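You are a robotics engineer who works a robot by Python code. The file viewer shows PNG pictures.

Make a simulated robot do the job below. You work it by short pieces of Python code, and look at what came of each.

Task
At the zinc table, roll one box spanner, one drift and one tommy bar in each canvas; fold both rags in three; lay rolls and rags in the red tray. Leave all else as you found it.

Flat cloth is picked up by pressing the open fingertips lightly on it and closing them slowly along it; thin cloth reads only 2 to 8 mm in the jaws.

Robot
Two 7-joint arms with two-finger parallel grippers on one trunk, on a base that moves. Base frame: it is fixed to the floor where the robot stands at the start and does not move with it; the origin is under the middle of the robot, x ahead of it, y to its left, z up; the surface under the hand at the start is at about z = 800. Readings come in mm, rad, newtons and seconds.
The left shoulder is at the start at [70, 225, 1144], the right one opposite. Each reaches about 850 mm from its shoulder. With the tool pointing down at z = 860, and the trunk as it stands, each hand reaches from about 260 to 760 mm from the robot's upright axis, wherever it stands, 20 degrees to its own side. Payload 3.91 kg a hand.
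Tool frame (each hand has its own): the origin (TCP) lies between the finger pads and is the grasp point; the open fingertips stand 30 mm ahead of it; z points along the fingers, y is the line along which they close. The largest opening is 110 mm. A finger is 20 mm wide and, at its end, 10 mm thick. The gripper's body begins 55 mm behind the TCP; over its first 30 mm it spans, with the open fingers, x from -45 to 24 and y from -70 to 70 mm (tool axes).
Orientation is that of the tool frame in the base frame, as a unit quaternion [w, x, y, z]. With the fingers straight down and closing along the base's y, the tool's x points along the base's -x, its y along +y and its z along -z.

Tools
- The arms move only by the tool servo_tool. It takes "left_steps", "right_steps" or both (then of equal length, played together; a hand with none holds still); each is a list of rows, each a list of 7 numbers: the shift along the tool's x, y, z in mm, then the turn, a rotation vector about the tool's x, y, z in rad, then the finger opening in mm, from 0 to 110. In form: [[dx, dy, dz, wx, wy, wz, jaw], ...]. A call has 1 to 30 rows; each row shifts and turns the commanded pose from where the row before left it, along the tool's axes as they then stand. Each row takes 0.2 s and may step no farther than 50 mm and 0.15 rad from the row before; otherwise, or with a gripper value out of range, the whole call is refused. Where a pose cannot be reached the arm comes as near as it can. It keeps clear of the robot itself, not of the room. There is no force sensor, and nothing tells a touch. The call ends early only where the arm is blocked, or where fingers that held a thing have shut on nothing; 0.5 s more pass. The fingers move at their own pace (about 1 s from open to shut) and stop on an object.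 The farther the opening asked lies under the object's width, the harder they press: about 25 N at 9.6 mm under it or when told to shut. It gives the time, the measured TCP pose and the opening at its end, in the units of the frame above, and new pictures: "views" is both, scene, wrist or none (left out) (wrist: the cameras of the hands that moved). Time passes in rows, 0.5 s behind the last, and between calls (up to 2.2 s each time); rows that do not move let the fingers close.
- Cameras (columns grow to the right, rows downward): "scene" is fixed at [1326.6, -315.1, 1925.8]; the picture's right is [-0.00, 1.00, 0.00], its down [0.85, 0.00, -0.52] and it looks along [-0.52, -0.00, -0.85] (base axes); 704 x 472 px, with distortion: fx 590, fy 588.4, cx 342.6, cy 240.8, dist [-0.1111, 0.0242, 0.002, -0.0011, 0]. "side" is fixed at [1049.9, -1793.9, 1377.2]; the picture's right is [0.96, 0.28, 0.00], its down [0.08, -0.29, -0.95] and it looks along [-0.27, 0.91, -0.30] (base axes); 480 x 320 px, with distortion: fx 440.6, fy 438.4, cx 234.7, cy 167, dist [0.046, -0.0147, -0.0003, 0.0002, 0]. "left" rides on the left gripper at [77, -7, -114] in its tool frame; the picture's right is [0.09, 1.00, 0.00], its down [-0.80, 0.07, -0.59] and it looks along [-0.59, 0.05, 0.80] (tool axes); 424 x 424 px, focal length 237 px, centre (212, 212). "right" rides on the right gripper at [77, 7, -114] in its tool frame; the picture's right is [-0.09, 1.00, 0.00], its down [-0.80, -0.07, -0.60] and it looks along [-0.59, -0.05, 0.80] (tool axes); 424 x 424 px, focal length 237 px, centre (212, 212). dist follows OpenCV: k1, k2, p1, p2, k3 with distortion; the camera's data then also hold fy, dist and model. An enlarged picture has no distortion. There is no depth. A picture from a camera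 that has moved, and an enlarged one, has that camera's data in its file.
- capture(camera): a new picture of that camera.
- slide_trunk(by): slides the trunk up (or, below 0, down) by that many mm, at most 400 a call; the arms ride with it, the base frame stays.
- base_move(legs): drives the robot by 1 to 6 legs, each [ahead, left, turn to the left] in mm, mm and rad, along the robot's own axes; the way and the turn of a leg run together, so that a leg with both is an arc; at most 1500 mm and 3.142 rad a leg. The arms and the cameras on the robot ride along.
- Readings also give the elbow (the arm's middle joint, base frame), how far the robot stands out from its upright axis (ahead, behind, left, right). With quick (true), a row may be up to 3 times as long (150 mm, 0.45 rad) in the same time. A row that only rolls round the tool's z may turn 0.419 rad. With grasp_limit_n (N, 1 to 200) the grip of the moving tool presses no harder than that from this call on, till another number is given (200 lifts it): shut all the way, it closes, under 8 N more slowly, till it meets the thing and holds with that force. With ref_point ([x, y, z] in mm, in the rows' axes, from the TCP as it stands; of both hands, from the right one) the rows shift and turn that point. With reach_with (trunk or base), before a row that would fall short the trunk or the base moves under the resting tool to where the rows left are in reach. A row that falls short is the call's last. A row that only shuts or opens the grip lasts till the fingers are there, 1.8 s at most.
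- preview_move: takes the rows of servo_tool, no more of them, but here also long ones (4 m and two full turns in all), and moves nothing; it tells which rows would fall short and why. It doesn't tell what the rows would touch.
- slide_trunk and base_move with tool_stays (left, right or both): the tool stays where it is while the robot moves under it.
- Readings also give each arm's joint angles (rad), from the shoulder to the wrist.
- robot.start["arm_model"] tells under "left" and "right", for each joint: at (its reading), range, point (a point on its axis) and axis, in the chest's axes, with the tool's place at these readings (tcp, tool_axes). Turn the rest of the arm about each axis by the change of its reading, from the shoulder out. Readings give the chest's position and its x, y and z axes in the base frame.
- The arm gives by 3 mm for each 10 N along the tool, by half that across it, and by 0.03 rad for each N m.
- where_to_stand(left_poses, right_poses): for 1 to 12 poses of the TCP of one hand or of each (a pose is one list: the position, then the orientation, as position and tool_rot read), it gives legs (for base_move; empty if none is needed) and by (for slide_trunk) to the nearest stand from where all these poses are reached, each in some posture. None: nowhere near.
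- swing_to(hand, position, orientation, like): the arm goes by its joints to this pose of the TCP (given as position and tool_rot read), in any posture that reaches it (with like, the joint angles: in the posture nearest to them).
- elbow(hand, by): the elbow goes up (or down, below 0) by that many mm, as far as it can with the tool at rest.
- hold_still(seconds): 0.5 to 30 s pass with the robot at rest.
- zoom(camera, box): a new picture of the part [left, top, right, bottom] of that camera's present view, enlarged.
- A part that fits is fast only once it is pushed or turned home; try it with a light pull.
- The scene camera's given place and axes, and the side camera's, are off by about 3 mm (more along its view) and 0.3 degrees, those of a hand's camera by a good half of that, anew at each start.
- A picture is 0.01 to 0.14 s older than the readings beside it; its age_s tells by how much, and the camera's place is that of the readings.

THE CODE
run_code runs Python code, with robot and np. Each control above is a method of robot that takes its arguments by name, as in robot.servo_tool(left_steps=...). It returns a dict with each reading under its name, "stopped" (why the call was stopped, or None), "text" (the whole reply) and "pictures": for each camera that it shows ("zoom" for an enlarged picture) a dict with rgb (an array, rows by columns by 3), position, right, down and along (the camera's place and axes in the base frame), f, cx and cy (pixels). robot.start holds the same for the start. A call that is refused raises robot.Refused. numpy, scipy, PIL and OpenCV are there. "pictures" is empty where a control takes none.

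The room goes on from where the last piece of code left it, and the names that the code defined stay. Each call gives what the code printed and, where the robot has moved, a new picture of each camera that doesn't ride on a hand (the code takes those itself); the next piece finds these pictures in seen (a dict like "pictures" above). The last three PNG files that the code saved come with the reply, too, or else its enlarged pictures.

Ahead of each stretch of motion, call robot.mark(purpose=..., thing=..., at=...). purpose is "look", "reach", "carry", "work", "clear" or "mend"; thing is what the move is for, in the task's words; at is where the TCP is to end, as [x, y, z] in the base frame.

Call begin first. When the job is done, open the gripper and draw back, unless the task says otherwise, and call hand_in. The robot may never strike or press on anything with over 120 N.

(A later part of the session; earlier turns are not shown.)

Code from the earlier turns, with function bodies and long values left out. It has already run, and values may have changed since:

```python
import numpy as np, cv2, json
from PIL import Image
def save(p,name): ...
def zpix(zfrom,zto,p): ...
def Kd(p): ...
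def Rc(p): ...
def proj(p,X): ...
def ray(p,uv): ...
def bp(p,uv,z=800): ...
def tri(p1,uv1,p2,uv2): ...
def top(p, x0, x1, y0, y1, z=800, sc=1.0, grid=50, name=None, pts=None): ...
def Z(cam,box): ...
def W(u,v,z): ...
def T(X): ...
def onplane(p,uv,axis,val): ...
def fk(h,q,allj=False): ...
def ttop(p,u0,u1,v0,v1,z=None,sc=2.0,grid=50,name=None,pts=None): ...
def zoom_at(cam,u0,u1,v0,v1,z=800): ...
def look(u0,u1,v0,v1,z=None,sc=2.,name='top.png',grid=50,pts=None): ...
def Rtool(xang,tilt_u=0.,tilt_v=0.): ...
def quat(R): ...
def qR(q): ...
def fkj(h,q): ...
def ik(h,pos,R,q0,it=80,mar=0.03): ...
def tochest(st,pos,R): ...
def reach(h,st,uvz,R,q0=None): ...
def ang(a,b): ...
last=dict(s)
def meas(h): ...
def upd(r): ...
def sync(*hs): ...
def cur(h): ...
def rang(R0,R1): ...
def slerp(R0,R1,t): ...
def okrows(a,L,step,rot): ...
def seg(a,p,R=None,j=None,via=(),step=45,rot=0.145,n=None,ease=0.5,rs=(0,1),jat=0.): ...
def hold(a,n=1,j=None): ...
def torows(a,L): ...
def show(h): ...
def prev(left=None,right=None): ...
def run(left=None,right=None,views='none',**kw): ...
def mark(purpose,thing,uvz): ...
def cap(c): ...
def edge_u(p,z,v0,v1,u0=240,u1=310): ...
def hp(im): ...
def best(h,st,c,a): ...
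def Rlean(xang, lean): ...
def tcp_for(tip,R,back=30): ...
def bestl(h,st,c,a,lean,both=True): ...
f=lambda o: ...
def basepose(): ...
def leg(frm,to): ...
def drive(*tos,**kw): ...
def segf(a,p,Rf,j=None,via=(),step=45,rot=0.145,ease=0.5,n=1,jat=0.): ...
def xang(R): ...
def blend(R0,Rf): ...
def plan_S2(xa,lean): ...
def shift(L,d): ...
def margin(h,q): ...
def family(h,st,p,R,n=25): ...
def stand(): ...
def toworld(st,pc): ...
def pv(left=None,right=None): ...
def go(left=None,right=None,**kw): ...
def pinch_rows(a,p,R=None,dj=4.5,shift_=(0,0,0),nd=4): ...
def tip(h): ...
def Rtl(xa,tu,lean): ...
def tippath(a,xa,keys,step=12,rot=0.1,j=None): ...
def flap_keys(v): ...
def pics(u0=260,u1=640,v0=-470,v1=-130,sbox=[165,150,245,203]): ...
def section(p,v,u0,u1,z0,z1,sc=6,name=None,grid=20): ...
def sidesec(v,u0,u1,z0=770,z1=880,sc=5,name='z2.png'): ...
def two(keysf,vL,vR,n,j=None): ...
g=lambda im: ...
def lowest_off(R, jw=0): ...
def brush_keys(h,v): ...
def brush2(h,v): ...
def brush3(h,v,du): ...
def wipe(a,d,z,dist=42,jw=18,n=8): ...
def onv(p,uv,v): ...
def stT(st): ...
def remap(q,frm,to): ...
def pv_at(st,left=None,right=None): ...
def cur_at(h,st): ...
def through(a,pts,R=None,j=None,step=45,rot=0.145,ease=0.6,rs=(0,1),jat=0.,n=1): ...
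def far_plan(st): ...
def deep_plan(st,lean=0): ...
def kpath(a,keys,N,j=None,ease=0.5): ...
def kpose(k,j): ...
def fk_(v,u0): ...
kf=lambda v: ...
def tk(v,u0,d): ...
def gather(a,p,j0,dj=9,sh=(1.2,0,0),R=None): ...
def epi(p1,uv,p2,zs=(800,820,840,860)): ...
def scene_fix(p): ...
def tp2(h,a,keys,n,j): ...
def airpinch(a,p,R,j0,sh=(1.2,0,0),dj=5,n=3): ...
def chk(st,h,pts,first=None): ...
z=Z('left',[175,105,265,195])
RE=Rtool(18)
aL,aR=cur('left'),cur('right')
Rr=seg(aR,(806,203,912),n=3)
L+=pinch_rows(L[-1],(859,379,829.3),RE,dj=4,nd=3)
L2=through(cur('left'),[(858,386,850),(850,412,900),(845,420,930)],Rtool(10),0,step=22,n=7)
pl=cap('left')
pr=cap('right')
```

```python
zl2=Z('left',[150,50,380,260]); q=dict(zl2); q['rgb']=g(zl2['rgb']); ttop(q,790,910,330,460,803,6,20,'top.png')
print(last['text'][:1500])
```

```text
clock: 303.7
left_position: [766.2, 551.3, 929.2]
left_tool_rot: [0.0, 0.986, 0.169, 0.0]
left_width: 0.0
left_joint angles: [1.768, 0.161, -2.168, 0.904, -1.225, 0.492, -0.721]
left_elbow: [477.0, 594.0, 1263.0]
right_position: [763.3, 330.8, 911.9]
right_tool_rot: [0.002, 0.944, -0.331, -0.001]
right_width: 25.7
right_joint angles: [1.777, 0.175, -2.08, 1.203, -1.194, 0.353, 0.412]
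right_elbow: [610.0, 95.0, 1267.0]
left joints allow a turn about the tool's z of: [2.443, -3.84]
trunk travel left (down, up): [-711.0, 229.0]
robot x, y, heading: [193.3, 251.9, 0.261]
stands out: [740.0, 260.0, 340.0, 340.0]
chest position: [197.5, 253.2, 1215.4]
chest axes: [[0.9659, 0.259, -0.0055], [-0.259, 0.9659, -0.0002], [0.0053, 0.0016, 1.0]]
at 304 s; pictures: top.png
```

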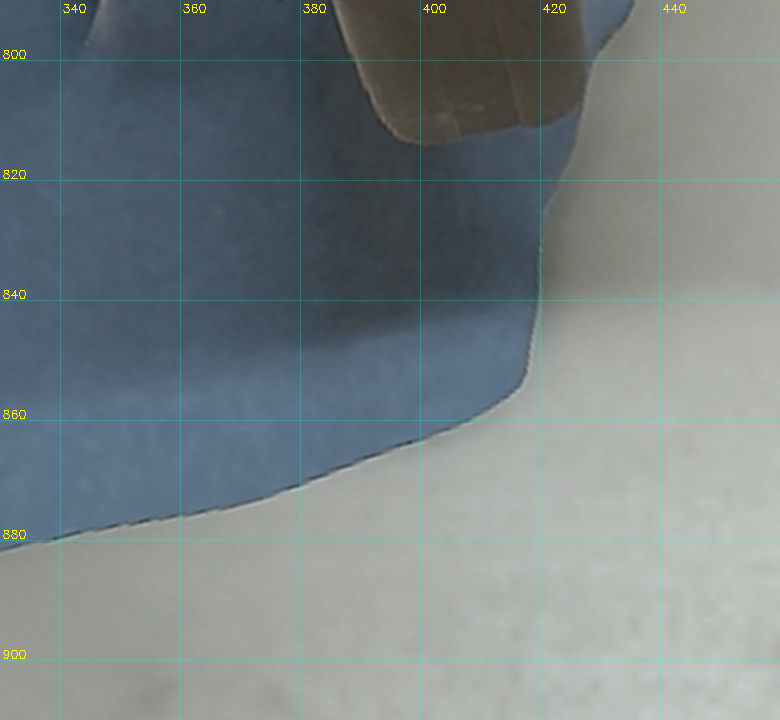

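```python
aL=cur('left')
L=seg(aL,(857,381,843),RE,28,via=[(850,405,880)],step=25,n=5)
L+=seg(L[-1],(857,381,827.5),step=14,n=3,ease=0.9)
mark('mend','blue rag',(857,381,827.5))
go(L)
z=Z('left',[140,110,290,260]); Image.fromarray(g(z['rgb'])).save('z1.png')
print(last['chest position'],last['chest axes'])
```

```text
left uvz [858.6 381.2 831.4] err [1.6 0.2 3.9] rerr 0.003 w 27.9 q [ 1.5  -0.09 -2.27  0.49 -1.12  0.55 -0.62]
[196.0, 251.9, 1215.7] [[0.9659, 0.259, -0.004], [-0.259, 0.9659, 0.0005], [0.004, 0.0005, 1.0]]
at 306 s; pictures: scene, side, z1.png
```

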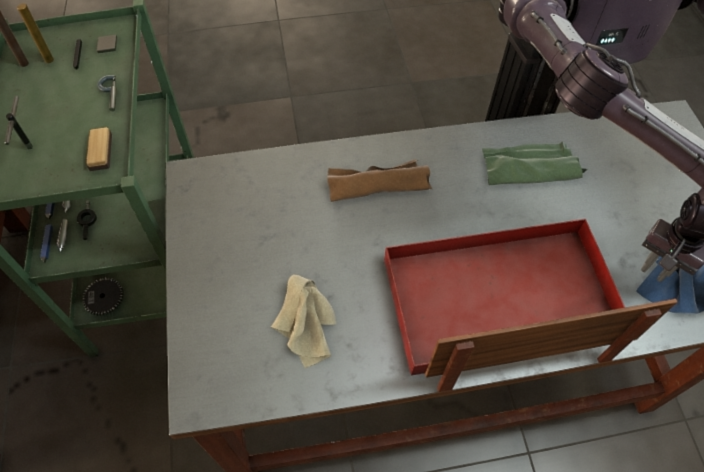

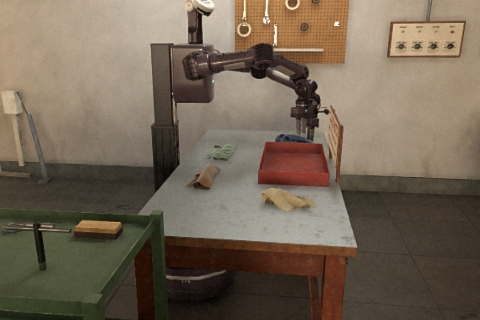

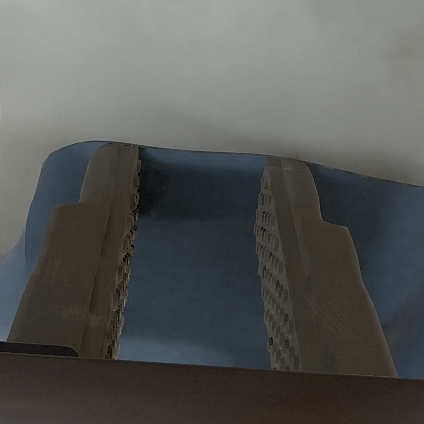

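```python
a=cur('left')
L=[(a[0],a[1],float(j)) for j in (24.5,24.5,21,21,17.5,17.5)]
go(L)
z=Z('left',[140,110,290,260]); Image.fromarray(g(z['rgb'])).save('z1.png')
```

```text
left uvz [858.7 381.8 831.5] err [1.7 0.8 4. ] rerr 0.007 w 18.2 q [ 1.5  -0.09 -2.26  0.49 -1.13  0.54 -0.62]
at 308 s; pictures: scene, side, z1.png
```

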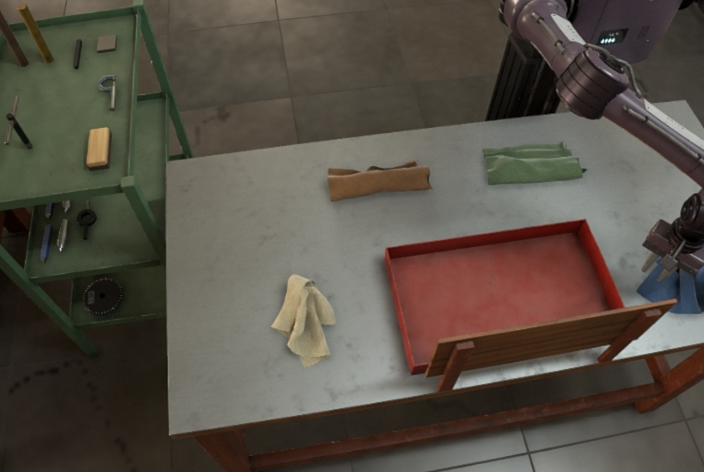

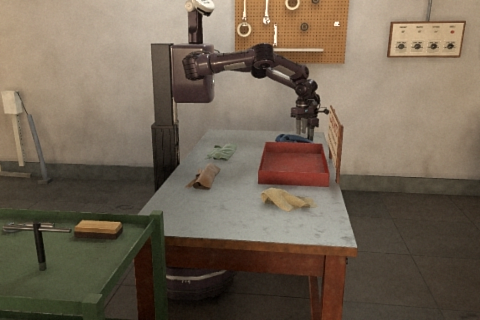

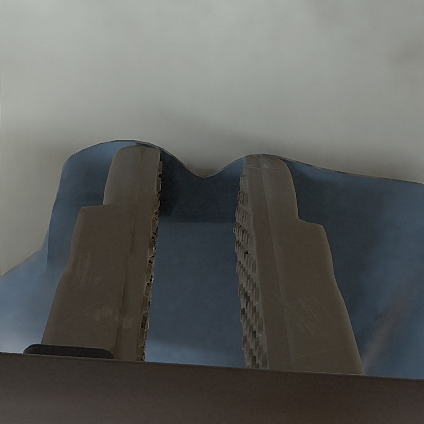

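```python
print(last['clock'] if 'clock' in last else '', last['left_width'], cur('left')[0], cur('left')[2])
a=cur('left')
L=[(a[0]+np.array([0,0,dz]),a[1],float(j)) for j,dz in ((14,0),(10.5,0),(7,0.5),(3.5,1),(0,1.5),(0,1.5),(0,1.5))]
go(L)
if last['left_width']>0.8:
    L2=through(cur('left'),[(857,386,850),(850,412,900),(845,420,930)],Rtool(10),0,step=22,n=7)
    mark('work','blue rag',(845,420,930))
    go(L2)
pl=cap('left'); pr=cap('right')
Image.fromarray(g(pl['rgb'])).resize((848,848),Image.LANCZOS).save('l.png')
Image.fromarray(g(pr['rgb'])).resize((848,848),Image.LANCZOS).save('r.png')
sidesec(410,680,930,780,960,4)
```

```text
307.9 18.2 [857.  381.  827.5] 17.5
left uvz [859.4 381.1 831.5] err [2.4 0.1 2.5] rerr 0.004 w 0.0 q [ 1.49 -0.1  -2.28  0.47 -1.13  0.57 -0.63]
at 316 s; pictures: scene, side, l.png, r.png, z2.png
```

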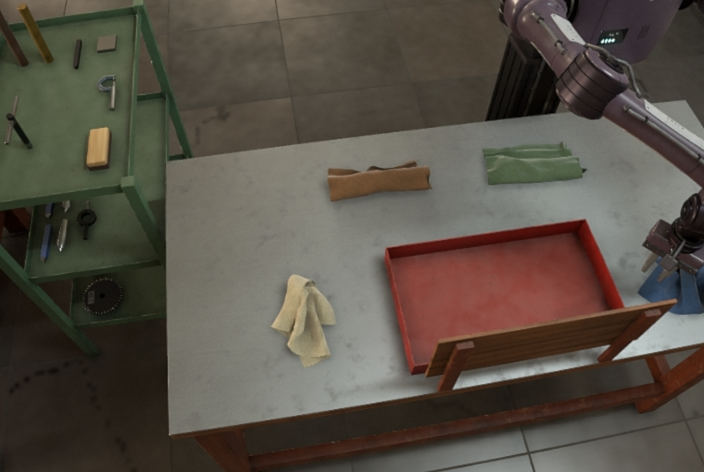

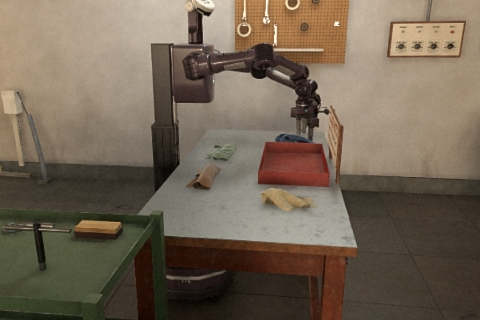

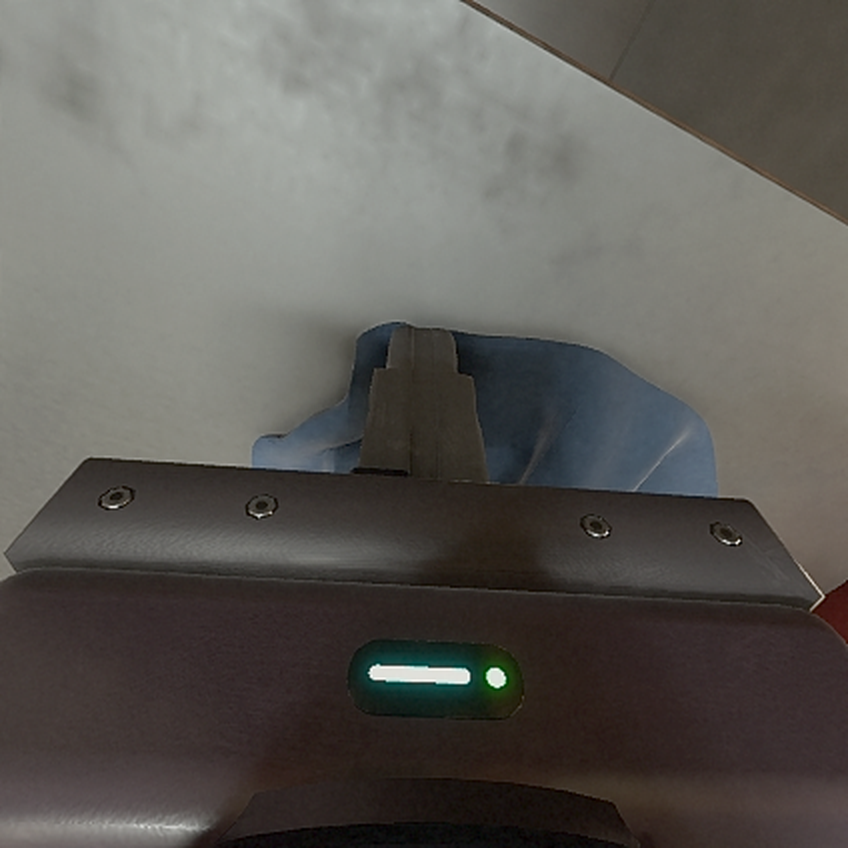

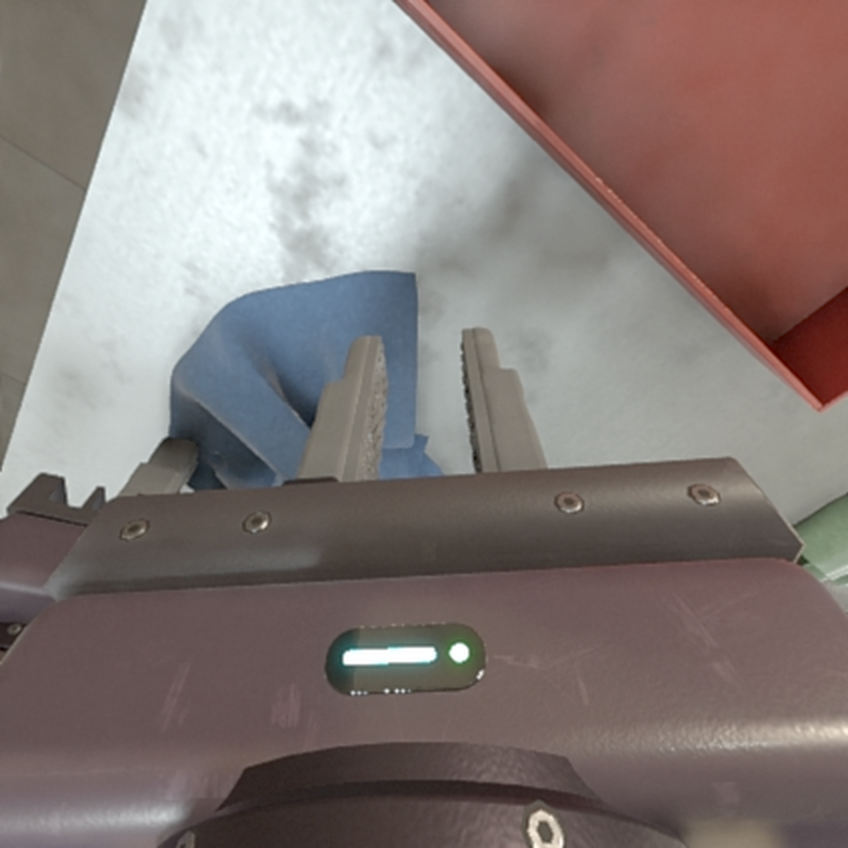

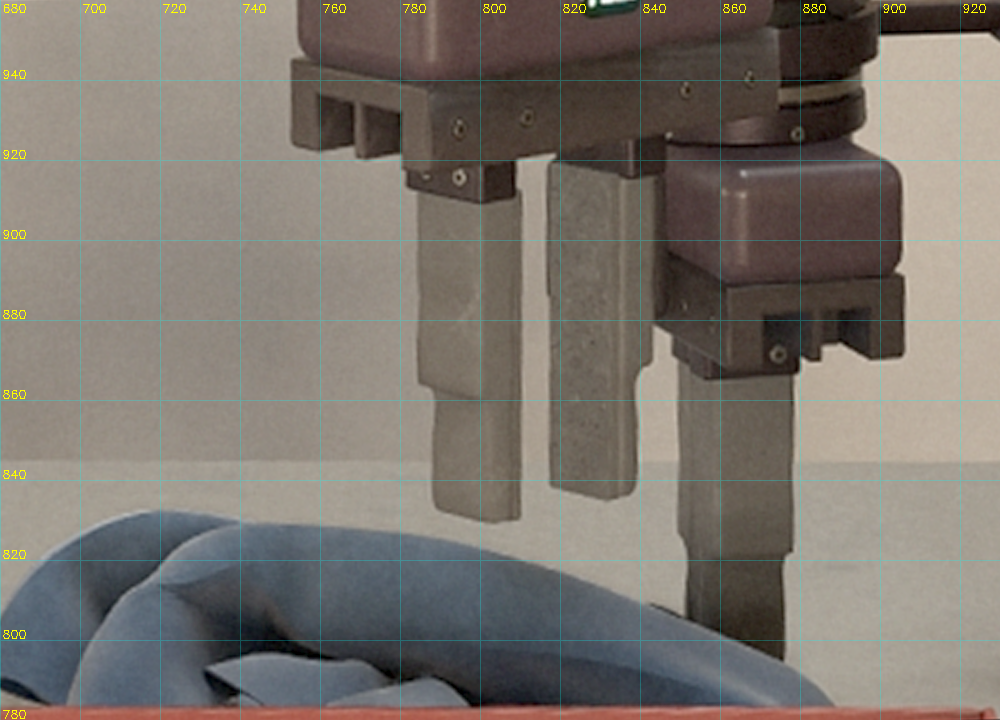

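```python
z=Z('left',[165,140,255,230]); a1=g(z['rgb'])
z2=Z('right',[60,190,130,260]); a2=g(z2['rgb'])
Image.fromarray(np.hstack([a1,a2])).resize((1696,848),Image.LANCZOS).save('z1.png')
```

```text
at 316 s; pictures: z1.png
```

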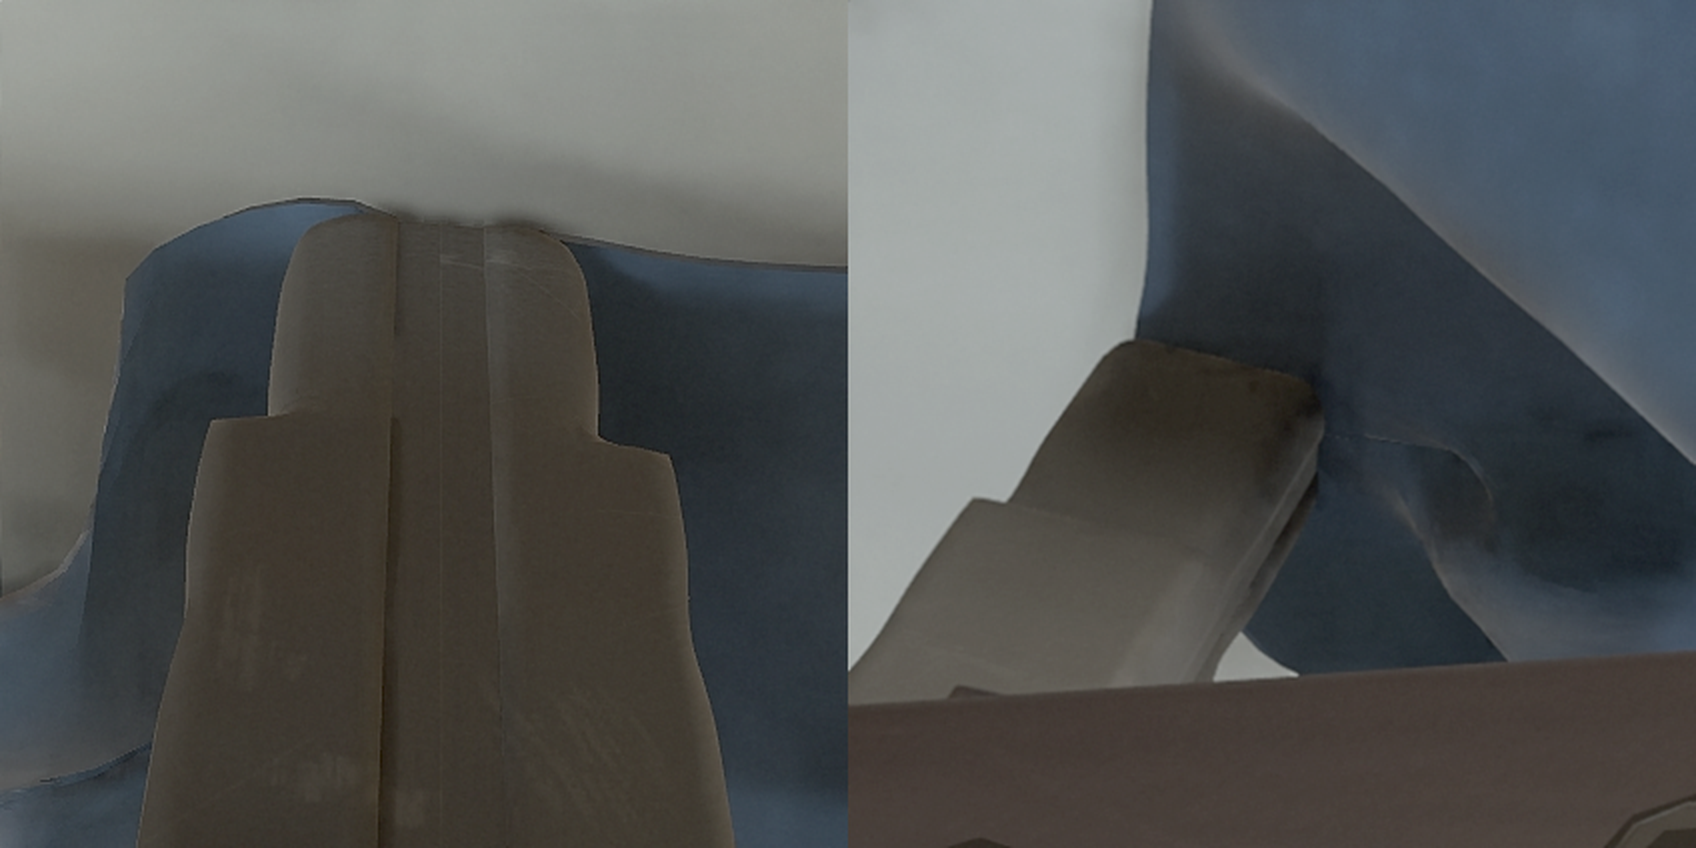

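```python
L2=through(cur('left'),[(857,383,845),(854,400,880),(848,412,915)],Rtool(12),0,step=16,n=8)
mark('work','blue rag',(848,412,915))
go(L2)
pl=cap('left'); pr=cap('right')
Image.fromarray(g(pl['rgb'])).resize((848,848),Image.LANCZOS).save('l.png')
Image.fromarray(g(pr['rgb'])).resize((848,848),Image.LANCZOS).save('r.png')
sidesec(410,680,930,780,960,4)
```

```text
left uvz [848.5 412.9 915.1] err [0.5 0.9 0.1] rerr 0.001 w 0.0 q [ 1.74  0.13 -2.19  0.86 -1.2   0.5  -0.68]
at 317 s; pictures: scene, side, l.png, r.png, z2.png
```

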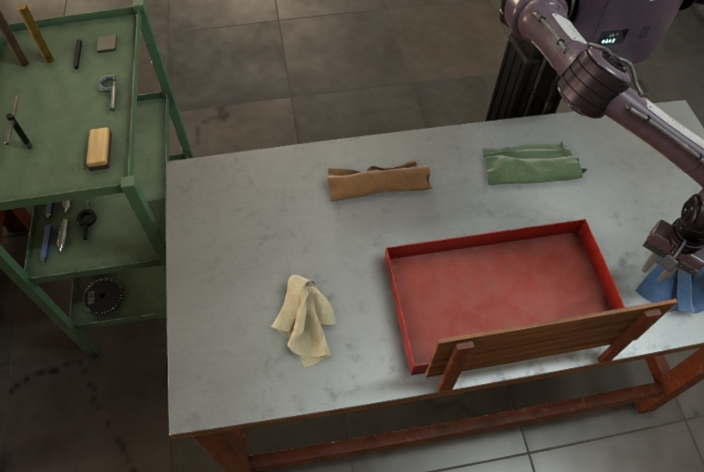

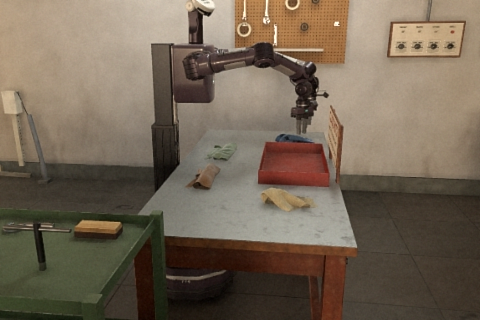

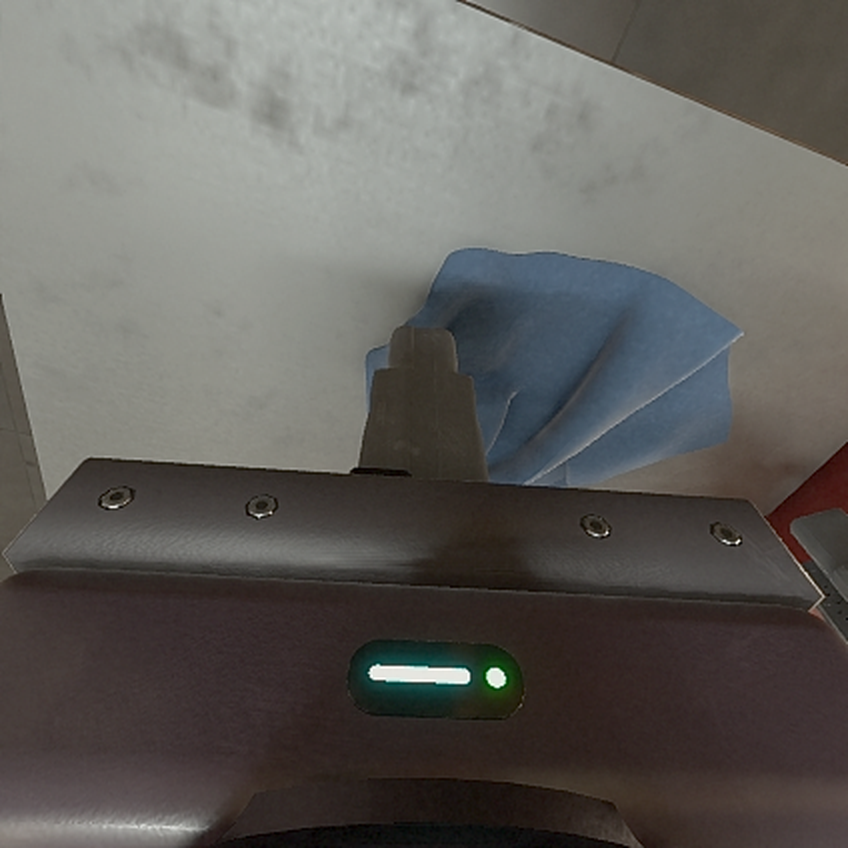

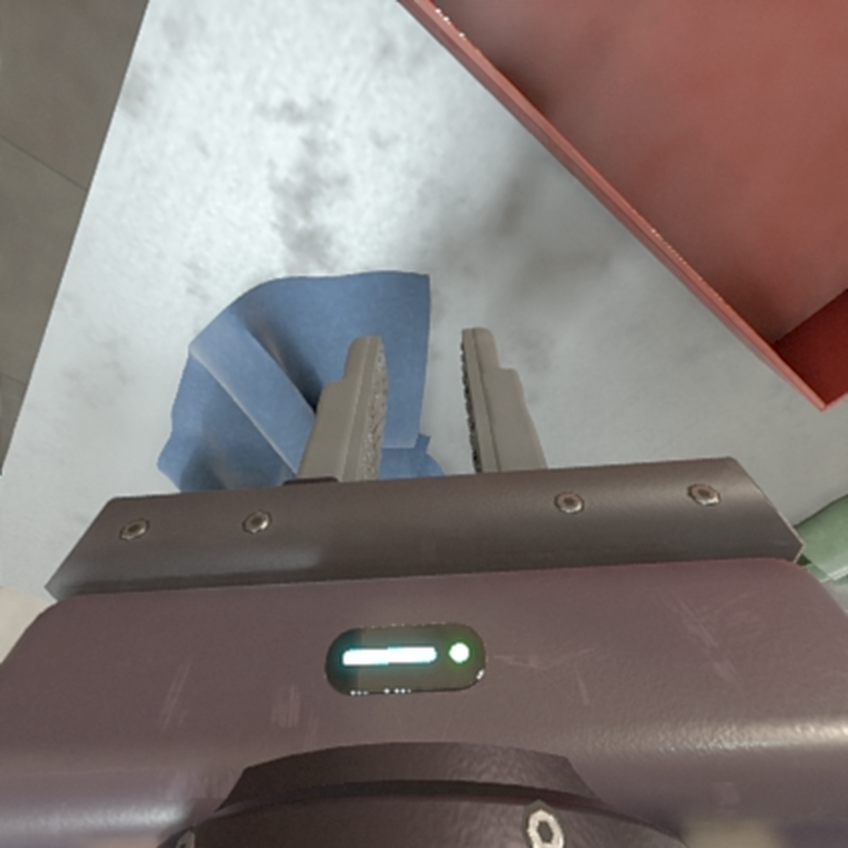

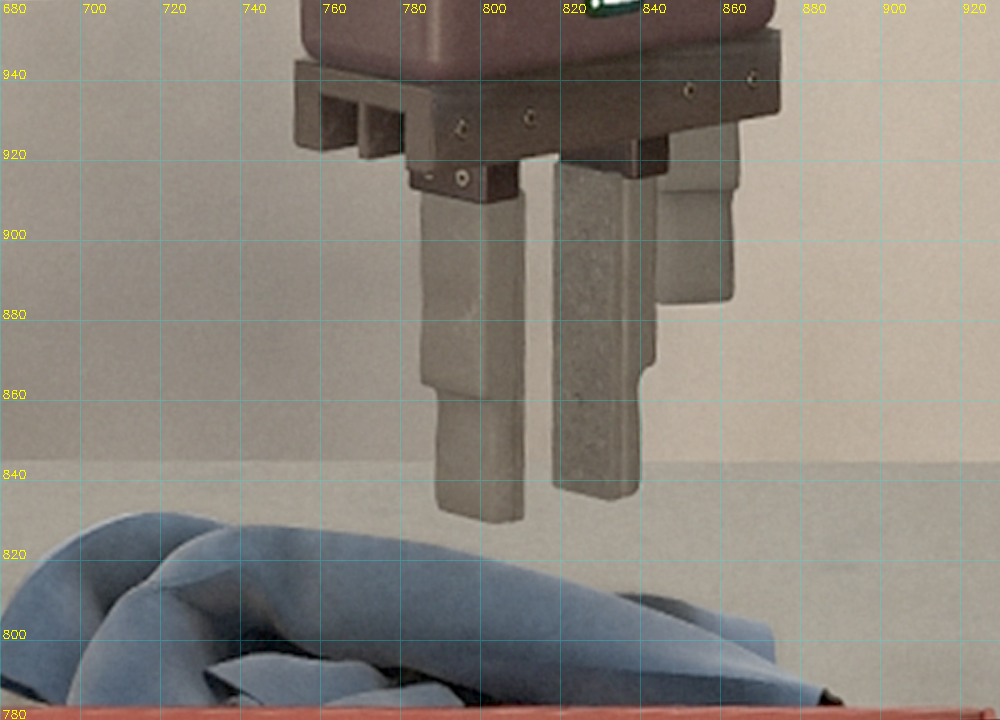

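```python
zl2=Z('left',[170,80,390,270]); q=dict(zl2); q['rgb']=g(zl2['rgb']); ttop(q,780,910,270,450,803,5,20,'top.png')
zr2=Z('right',[60,110,240,260]); q=dict(zr2); q['rgb']=g(zr2['rgb']); ttop(q,760,910,180,440,803,4,20,'z1.png')
```

```text
at 317 s; pictures: top.png, z1.png
```

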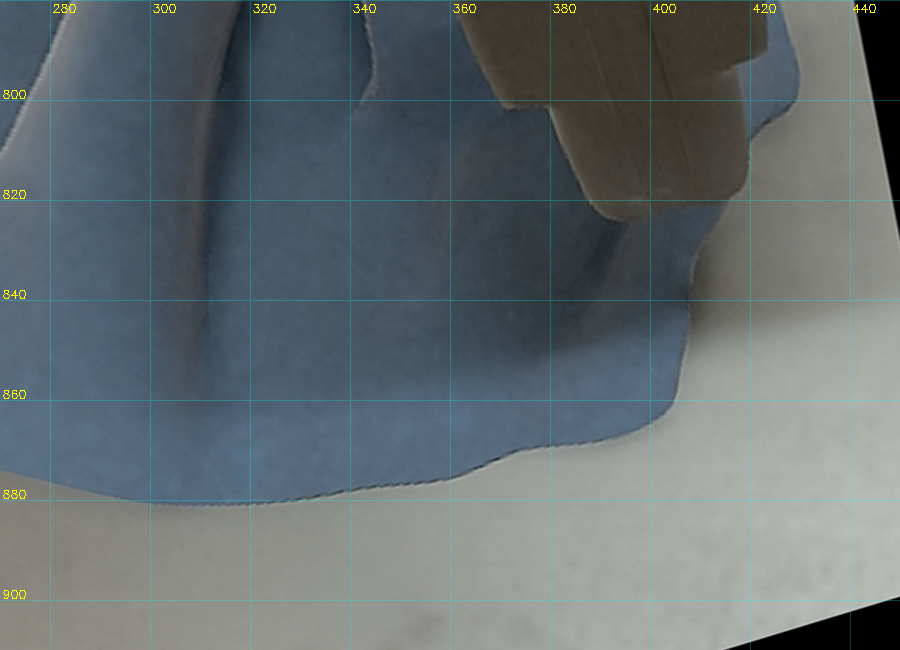

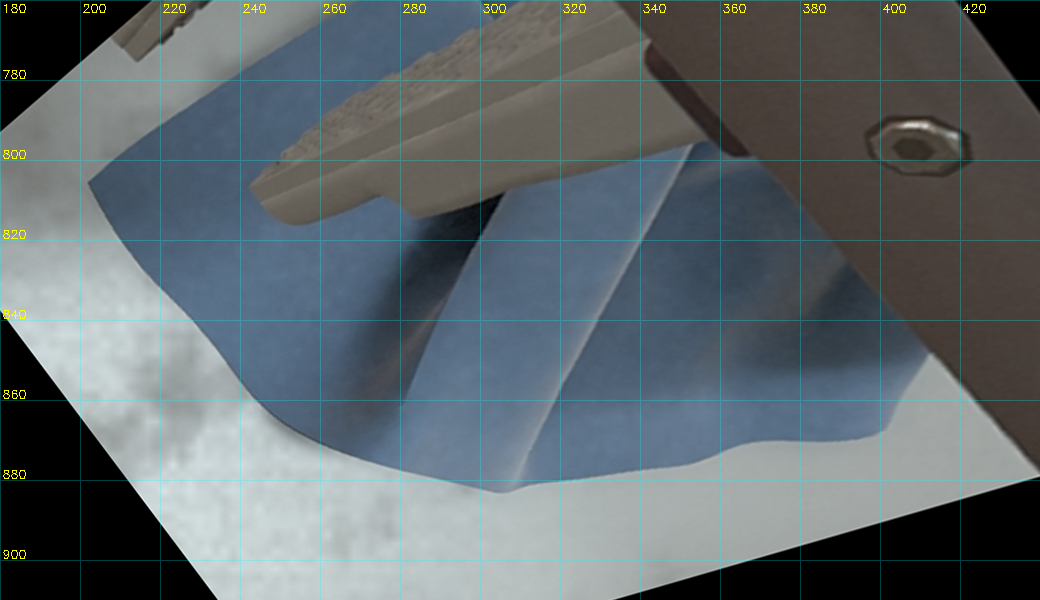

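```python
aL=cur('left'); RE=Rtool(10)
L=through(aL,[(851,400,872),(857,368,848),(858,360,840)],RE,46,step=25,n=6)
L+=seg(L[-1],(858,359,828.8),step=14,n=3,ease=0.9); L+=hold(L[-1],1)
q=L[-1]
L+=[(q[0],q[1],float(j)) for j in (41.5,37,32.5,28,23.5,19,14.5,9.5)]
mark('mend','blue rag',(858,359,828.8))
go(L)
z=Z('left',[140,110,290,260]); Image.fromarray(g(z['rgb'])).resize((848,848),Image.LANCZOS).save('z1.png')
z2=Z('right',[50,160,150,260]); Image.fromarray(g(z2['rgb'])).resize((848,848),Image.LANCZOS).save('z2.png')
```

```text
left uvz [860.5 359.4 831.5] err [2.5 0.4 2.7] rerr 0.009 w 10.5 q [ 1.49 -0.17 -2.38  0.44 -1.09  0.65 -0.69]
at 324 s; pictures: scene, side, z1.png, z2.png
```

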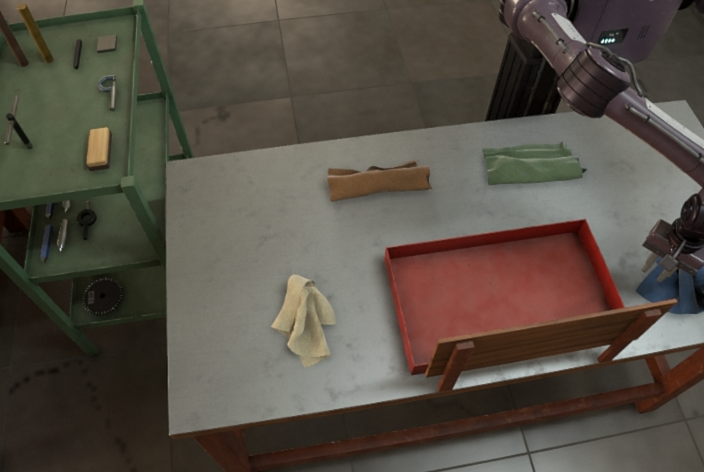

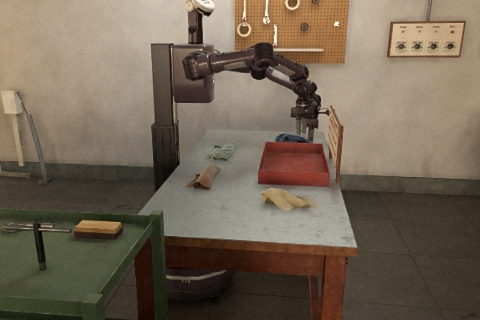

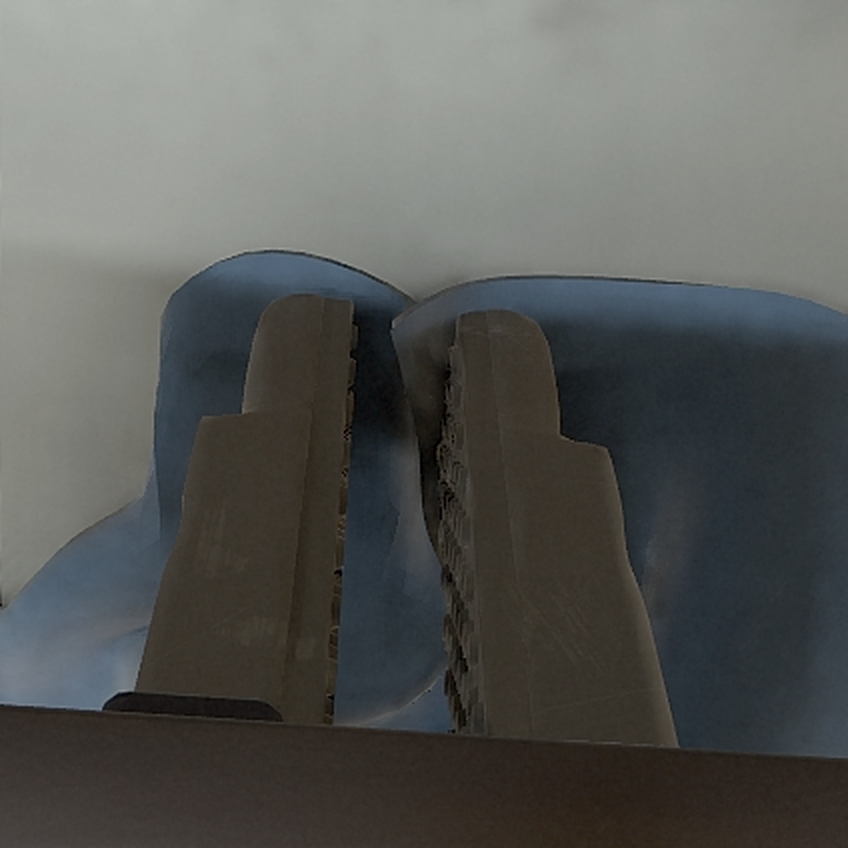

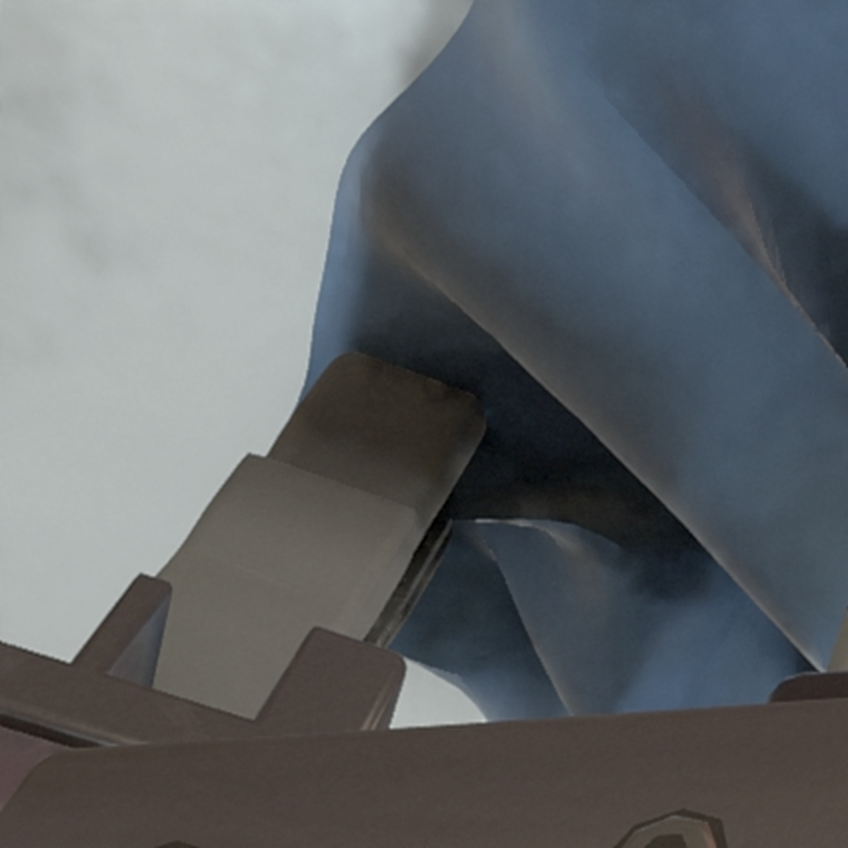

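```python
a=cur('left')
L=[(a[0]+np.array([0,0,dz]),a[1],float(j)) for j,dz in ((5.5,0.7),(1.0,1.5),(1.0,2.0))]
go(L)
z=Z('left',[140,110,290,260]); Image.fromarray(g(z['rgb'])).resize((848,848),Image.LANCZOS).save('z1.png')
```

```text
left uvz [860.  359.1 831.8] err [2.  0.1 1. ] rerr 0.007 w 2.6 q [ 1.5  -0.15 -2.33  0.47 -1.09  0.6  -0.69]
at 325 s; pictures: scene, side, z1.png
```

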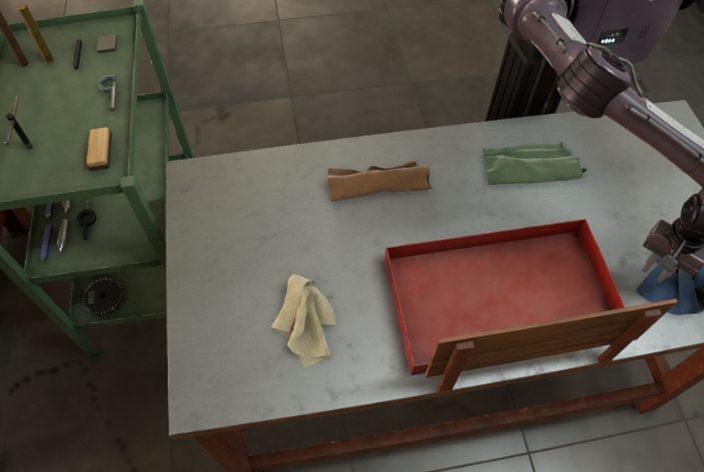

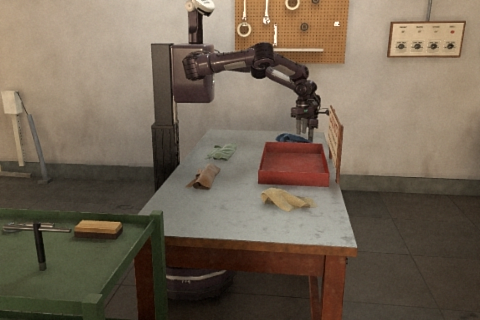

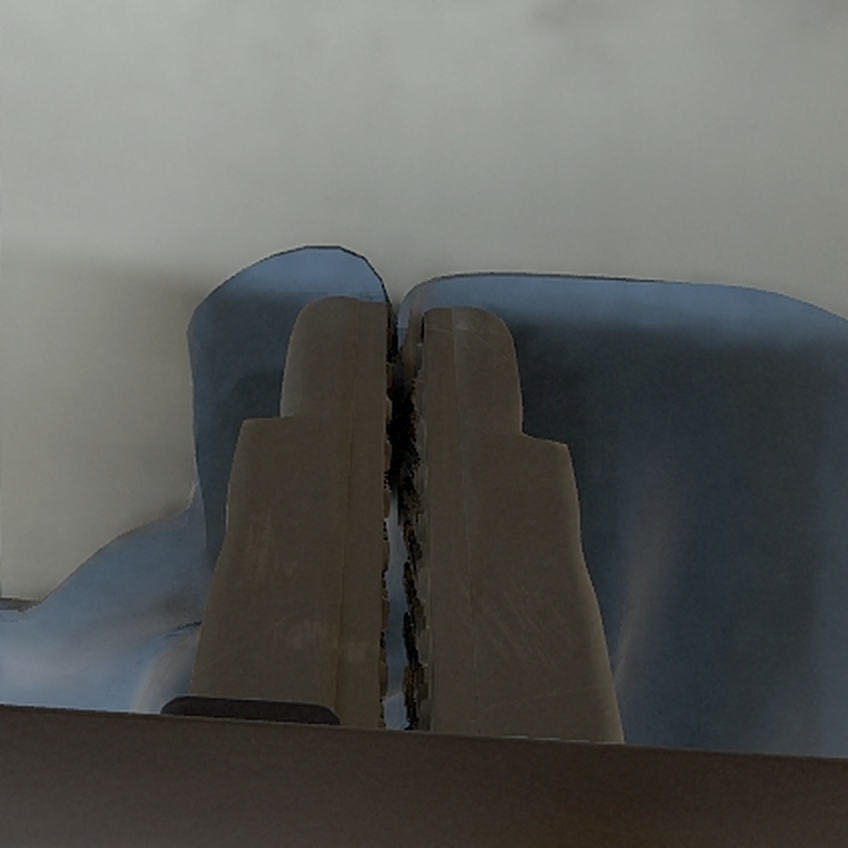

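```python
L2=through(cur('left'),[(857,364,848),(850,390,885),(842,408,925)],Rtool(8),1.0,step=18,n=8)
mark('work','blue rag',(842,408,925))
go(L2)
pl=cap('left'); pr=cap('right')
Image.fromarray(g(pl['rgb'])).resize((848,848),Image.LANCZOS).save('l.png')
Image.fromarray(g(pr['rgb'])).resize((848,848),Image.LANCZOS).save('r.png')
sidesec(410,680,930,780,960,4)
```

```text
left uvz [842.8 408.4 924.8] err [ 0.8  0.4 -0.2] rerr 0.005 w 2.5 q [ 1.76  0.14 -2.16  0.9  -1.22  0.49 -0.74]
at 327 s; pictures: scene, side, l.png, r.png, z2.png
```

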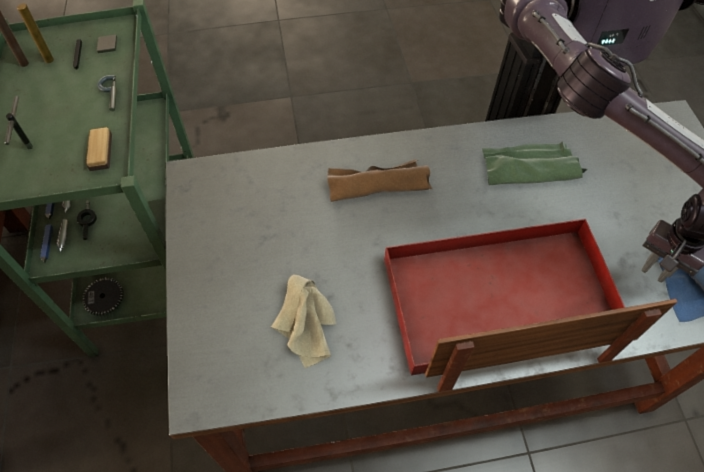

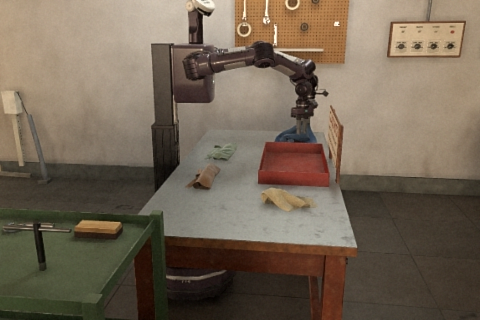

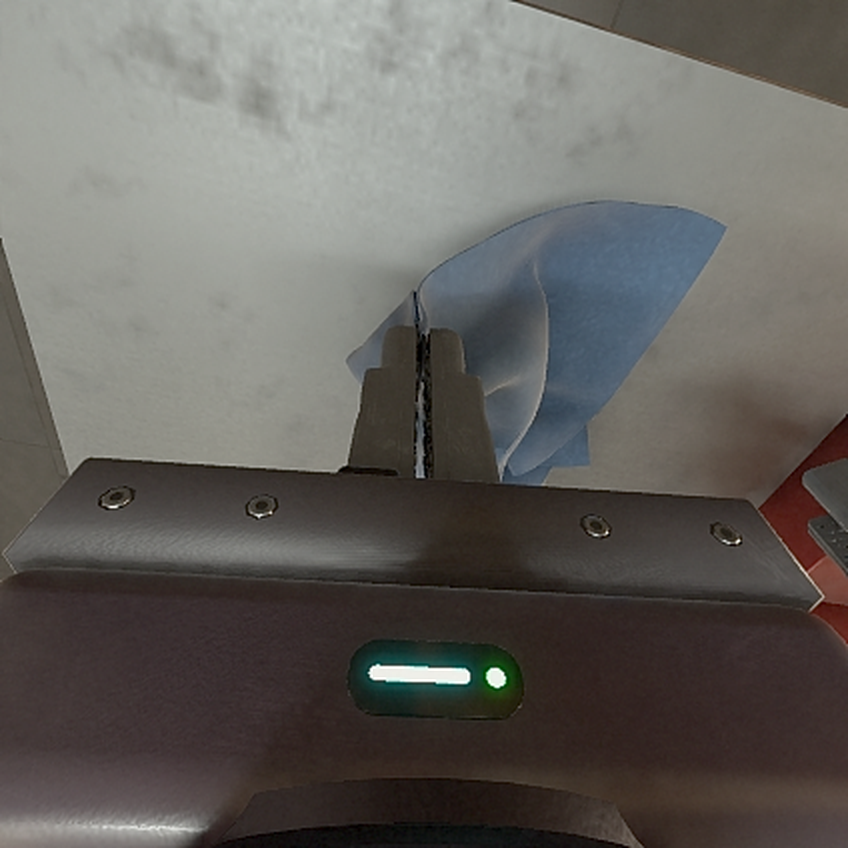

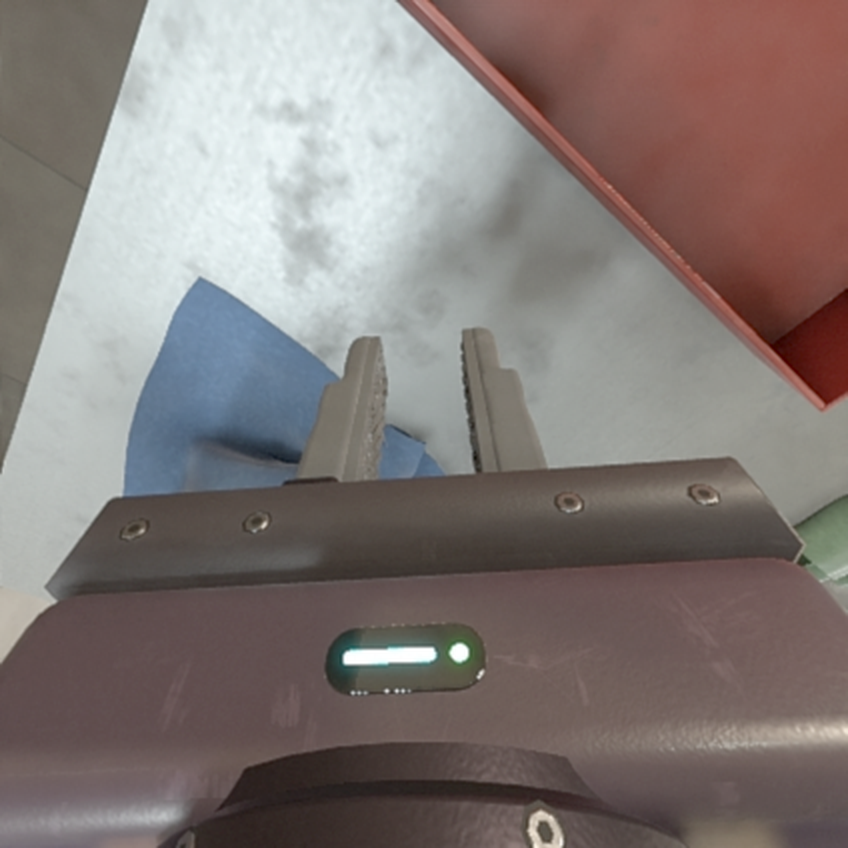

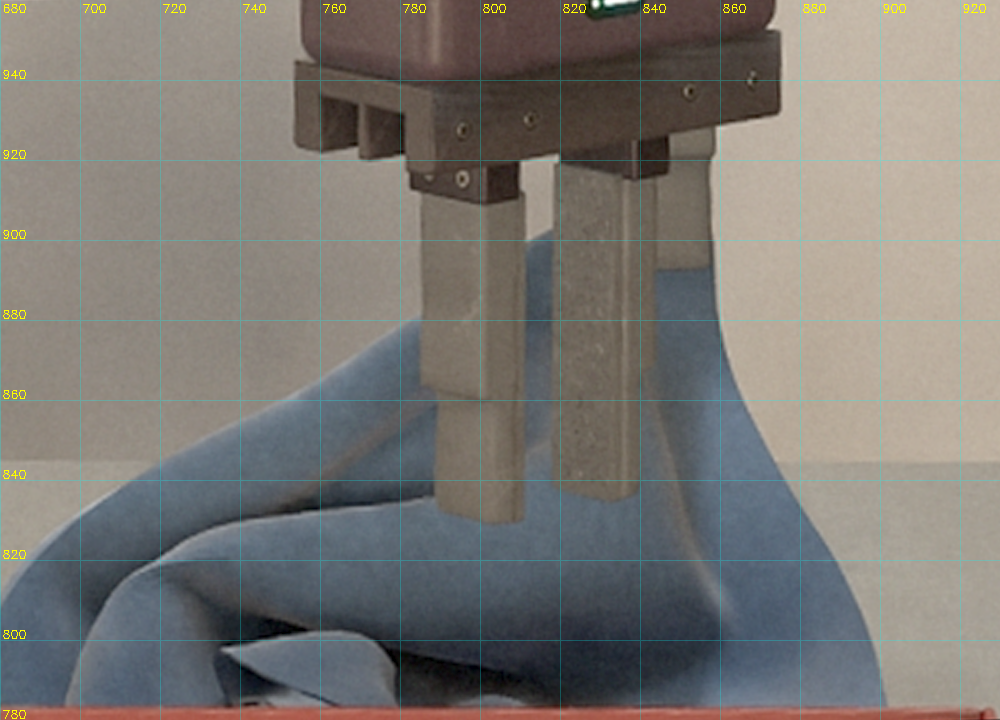

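```python
L2=through(cur('left'),[(836,408,890),(828,400,858),(824,388,836)],Rtool(8),1.0,step=18,n=7)
mark('work','blue rag',(824,388,836))
go(L2)
pl=cap('left'); pr=cap('right')
Image.fromarray(g(pl['rgb'])).resize((848,848),Image.LANCZOS).save('l.png')
Image.fromarray(g(pr['rgb'])).resize((848,848),Image.LANCZOS).save('r.png')
```

```text
left uvz [824.5 388.4 836. ] err [ 0.5  0.4 -0. ] rerr 0.004 w 2.5 q [ 1.59  0.13 -2.15  0.91 -1.1   0.36 -0.67]
at 329 s; pictures: scene, side, l.png, r.png
```

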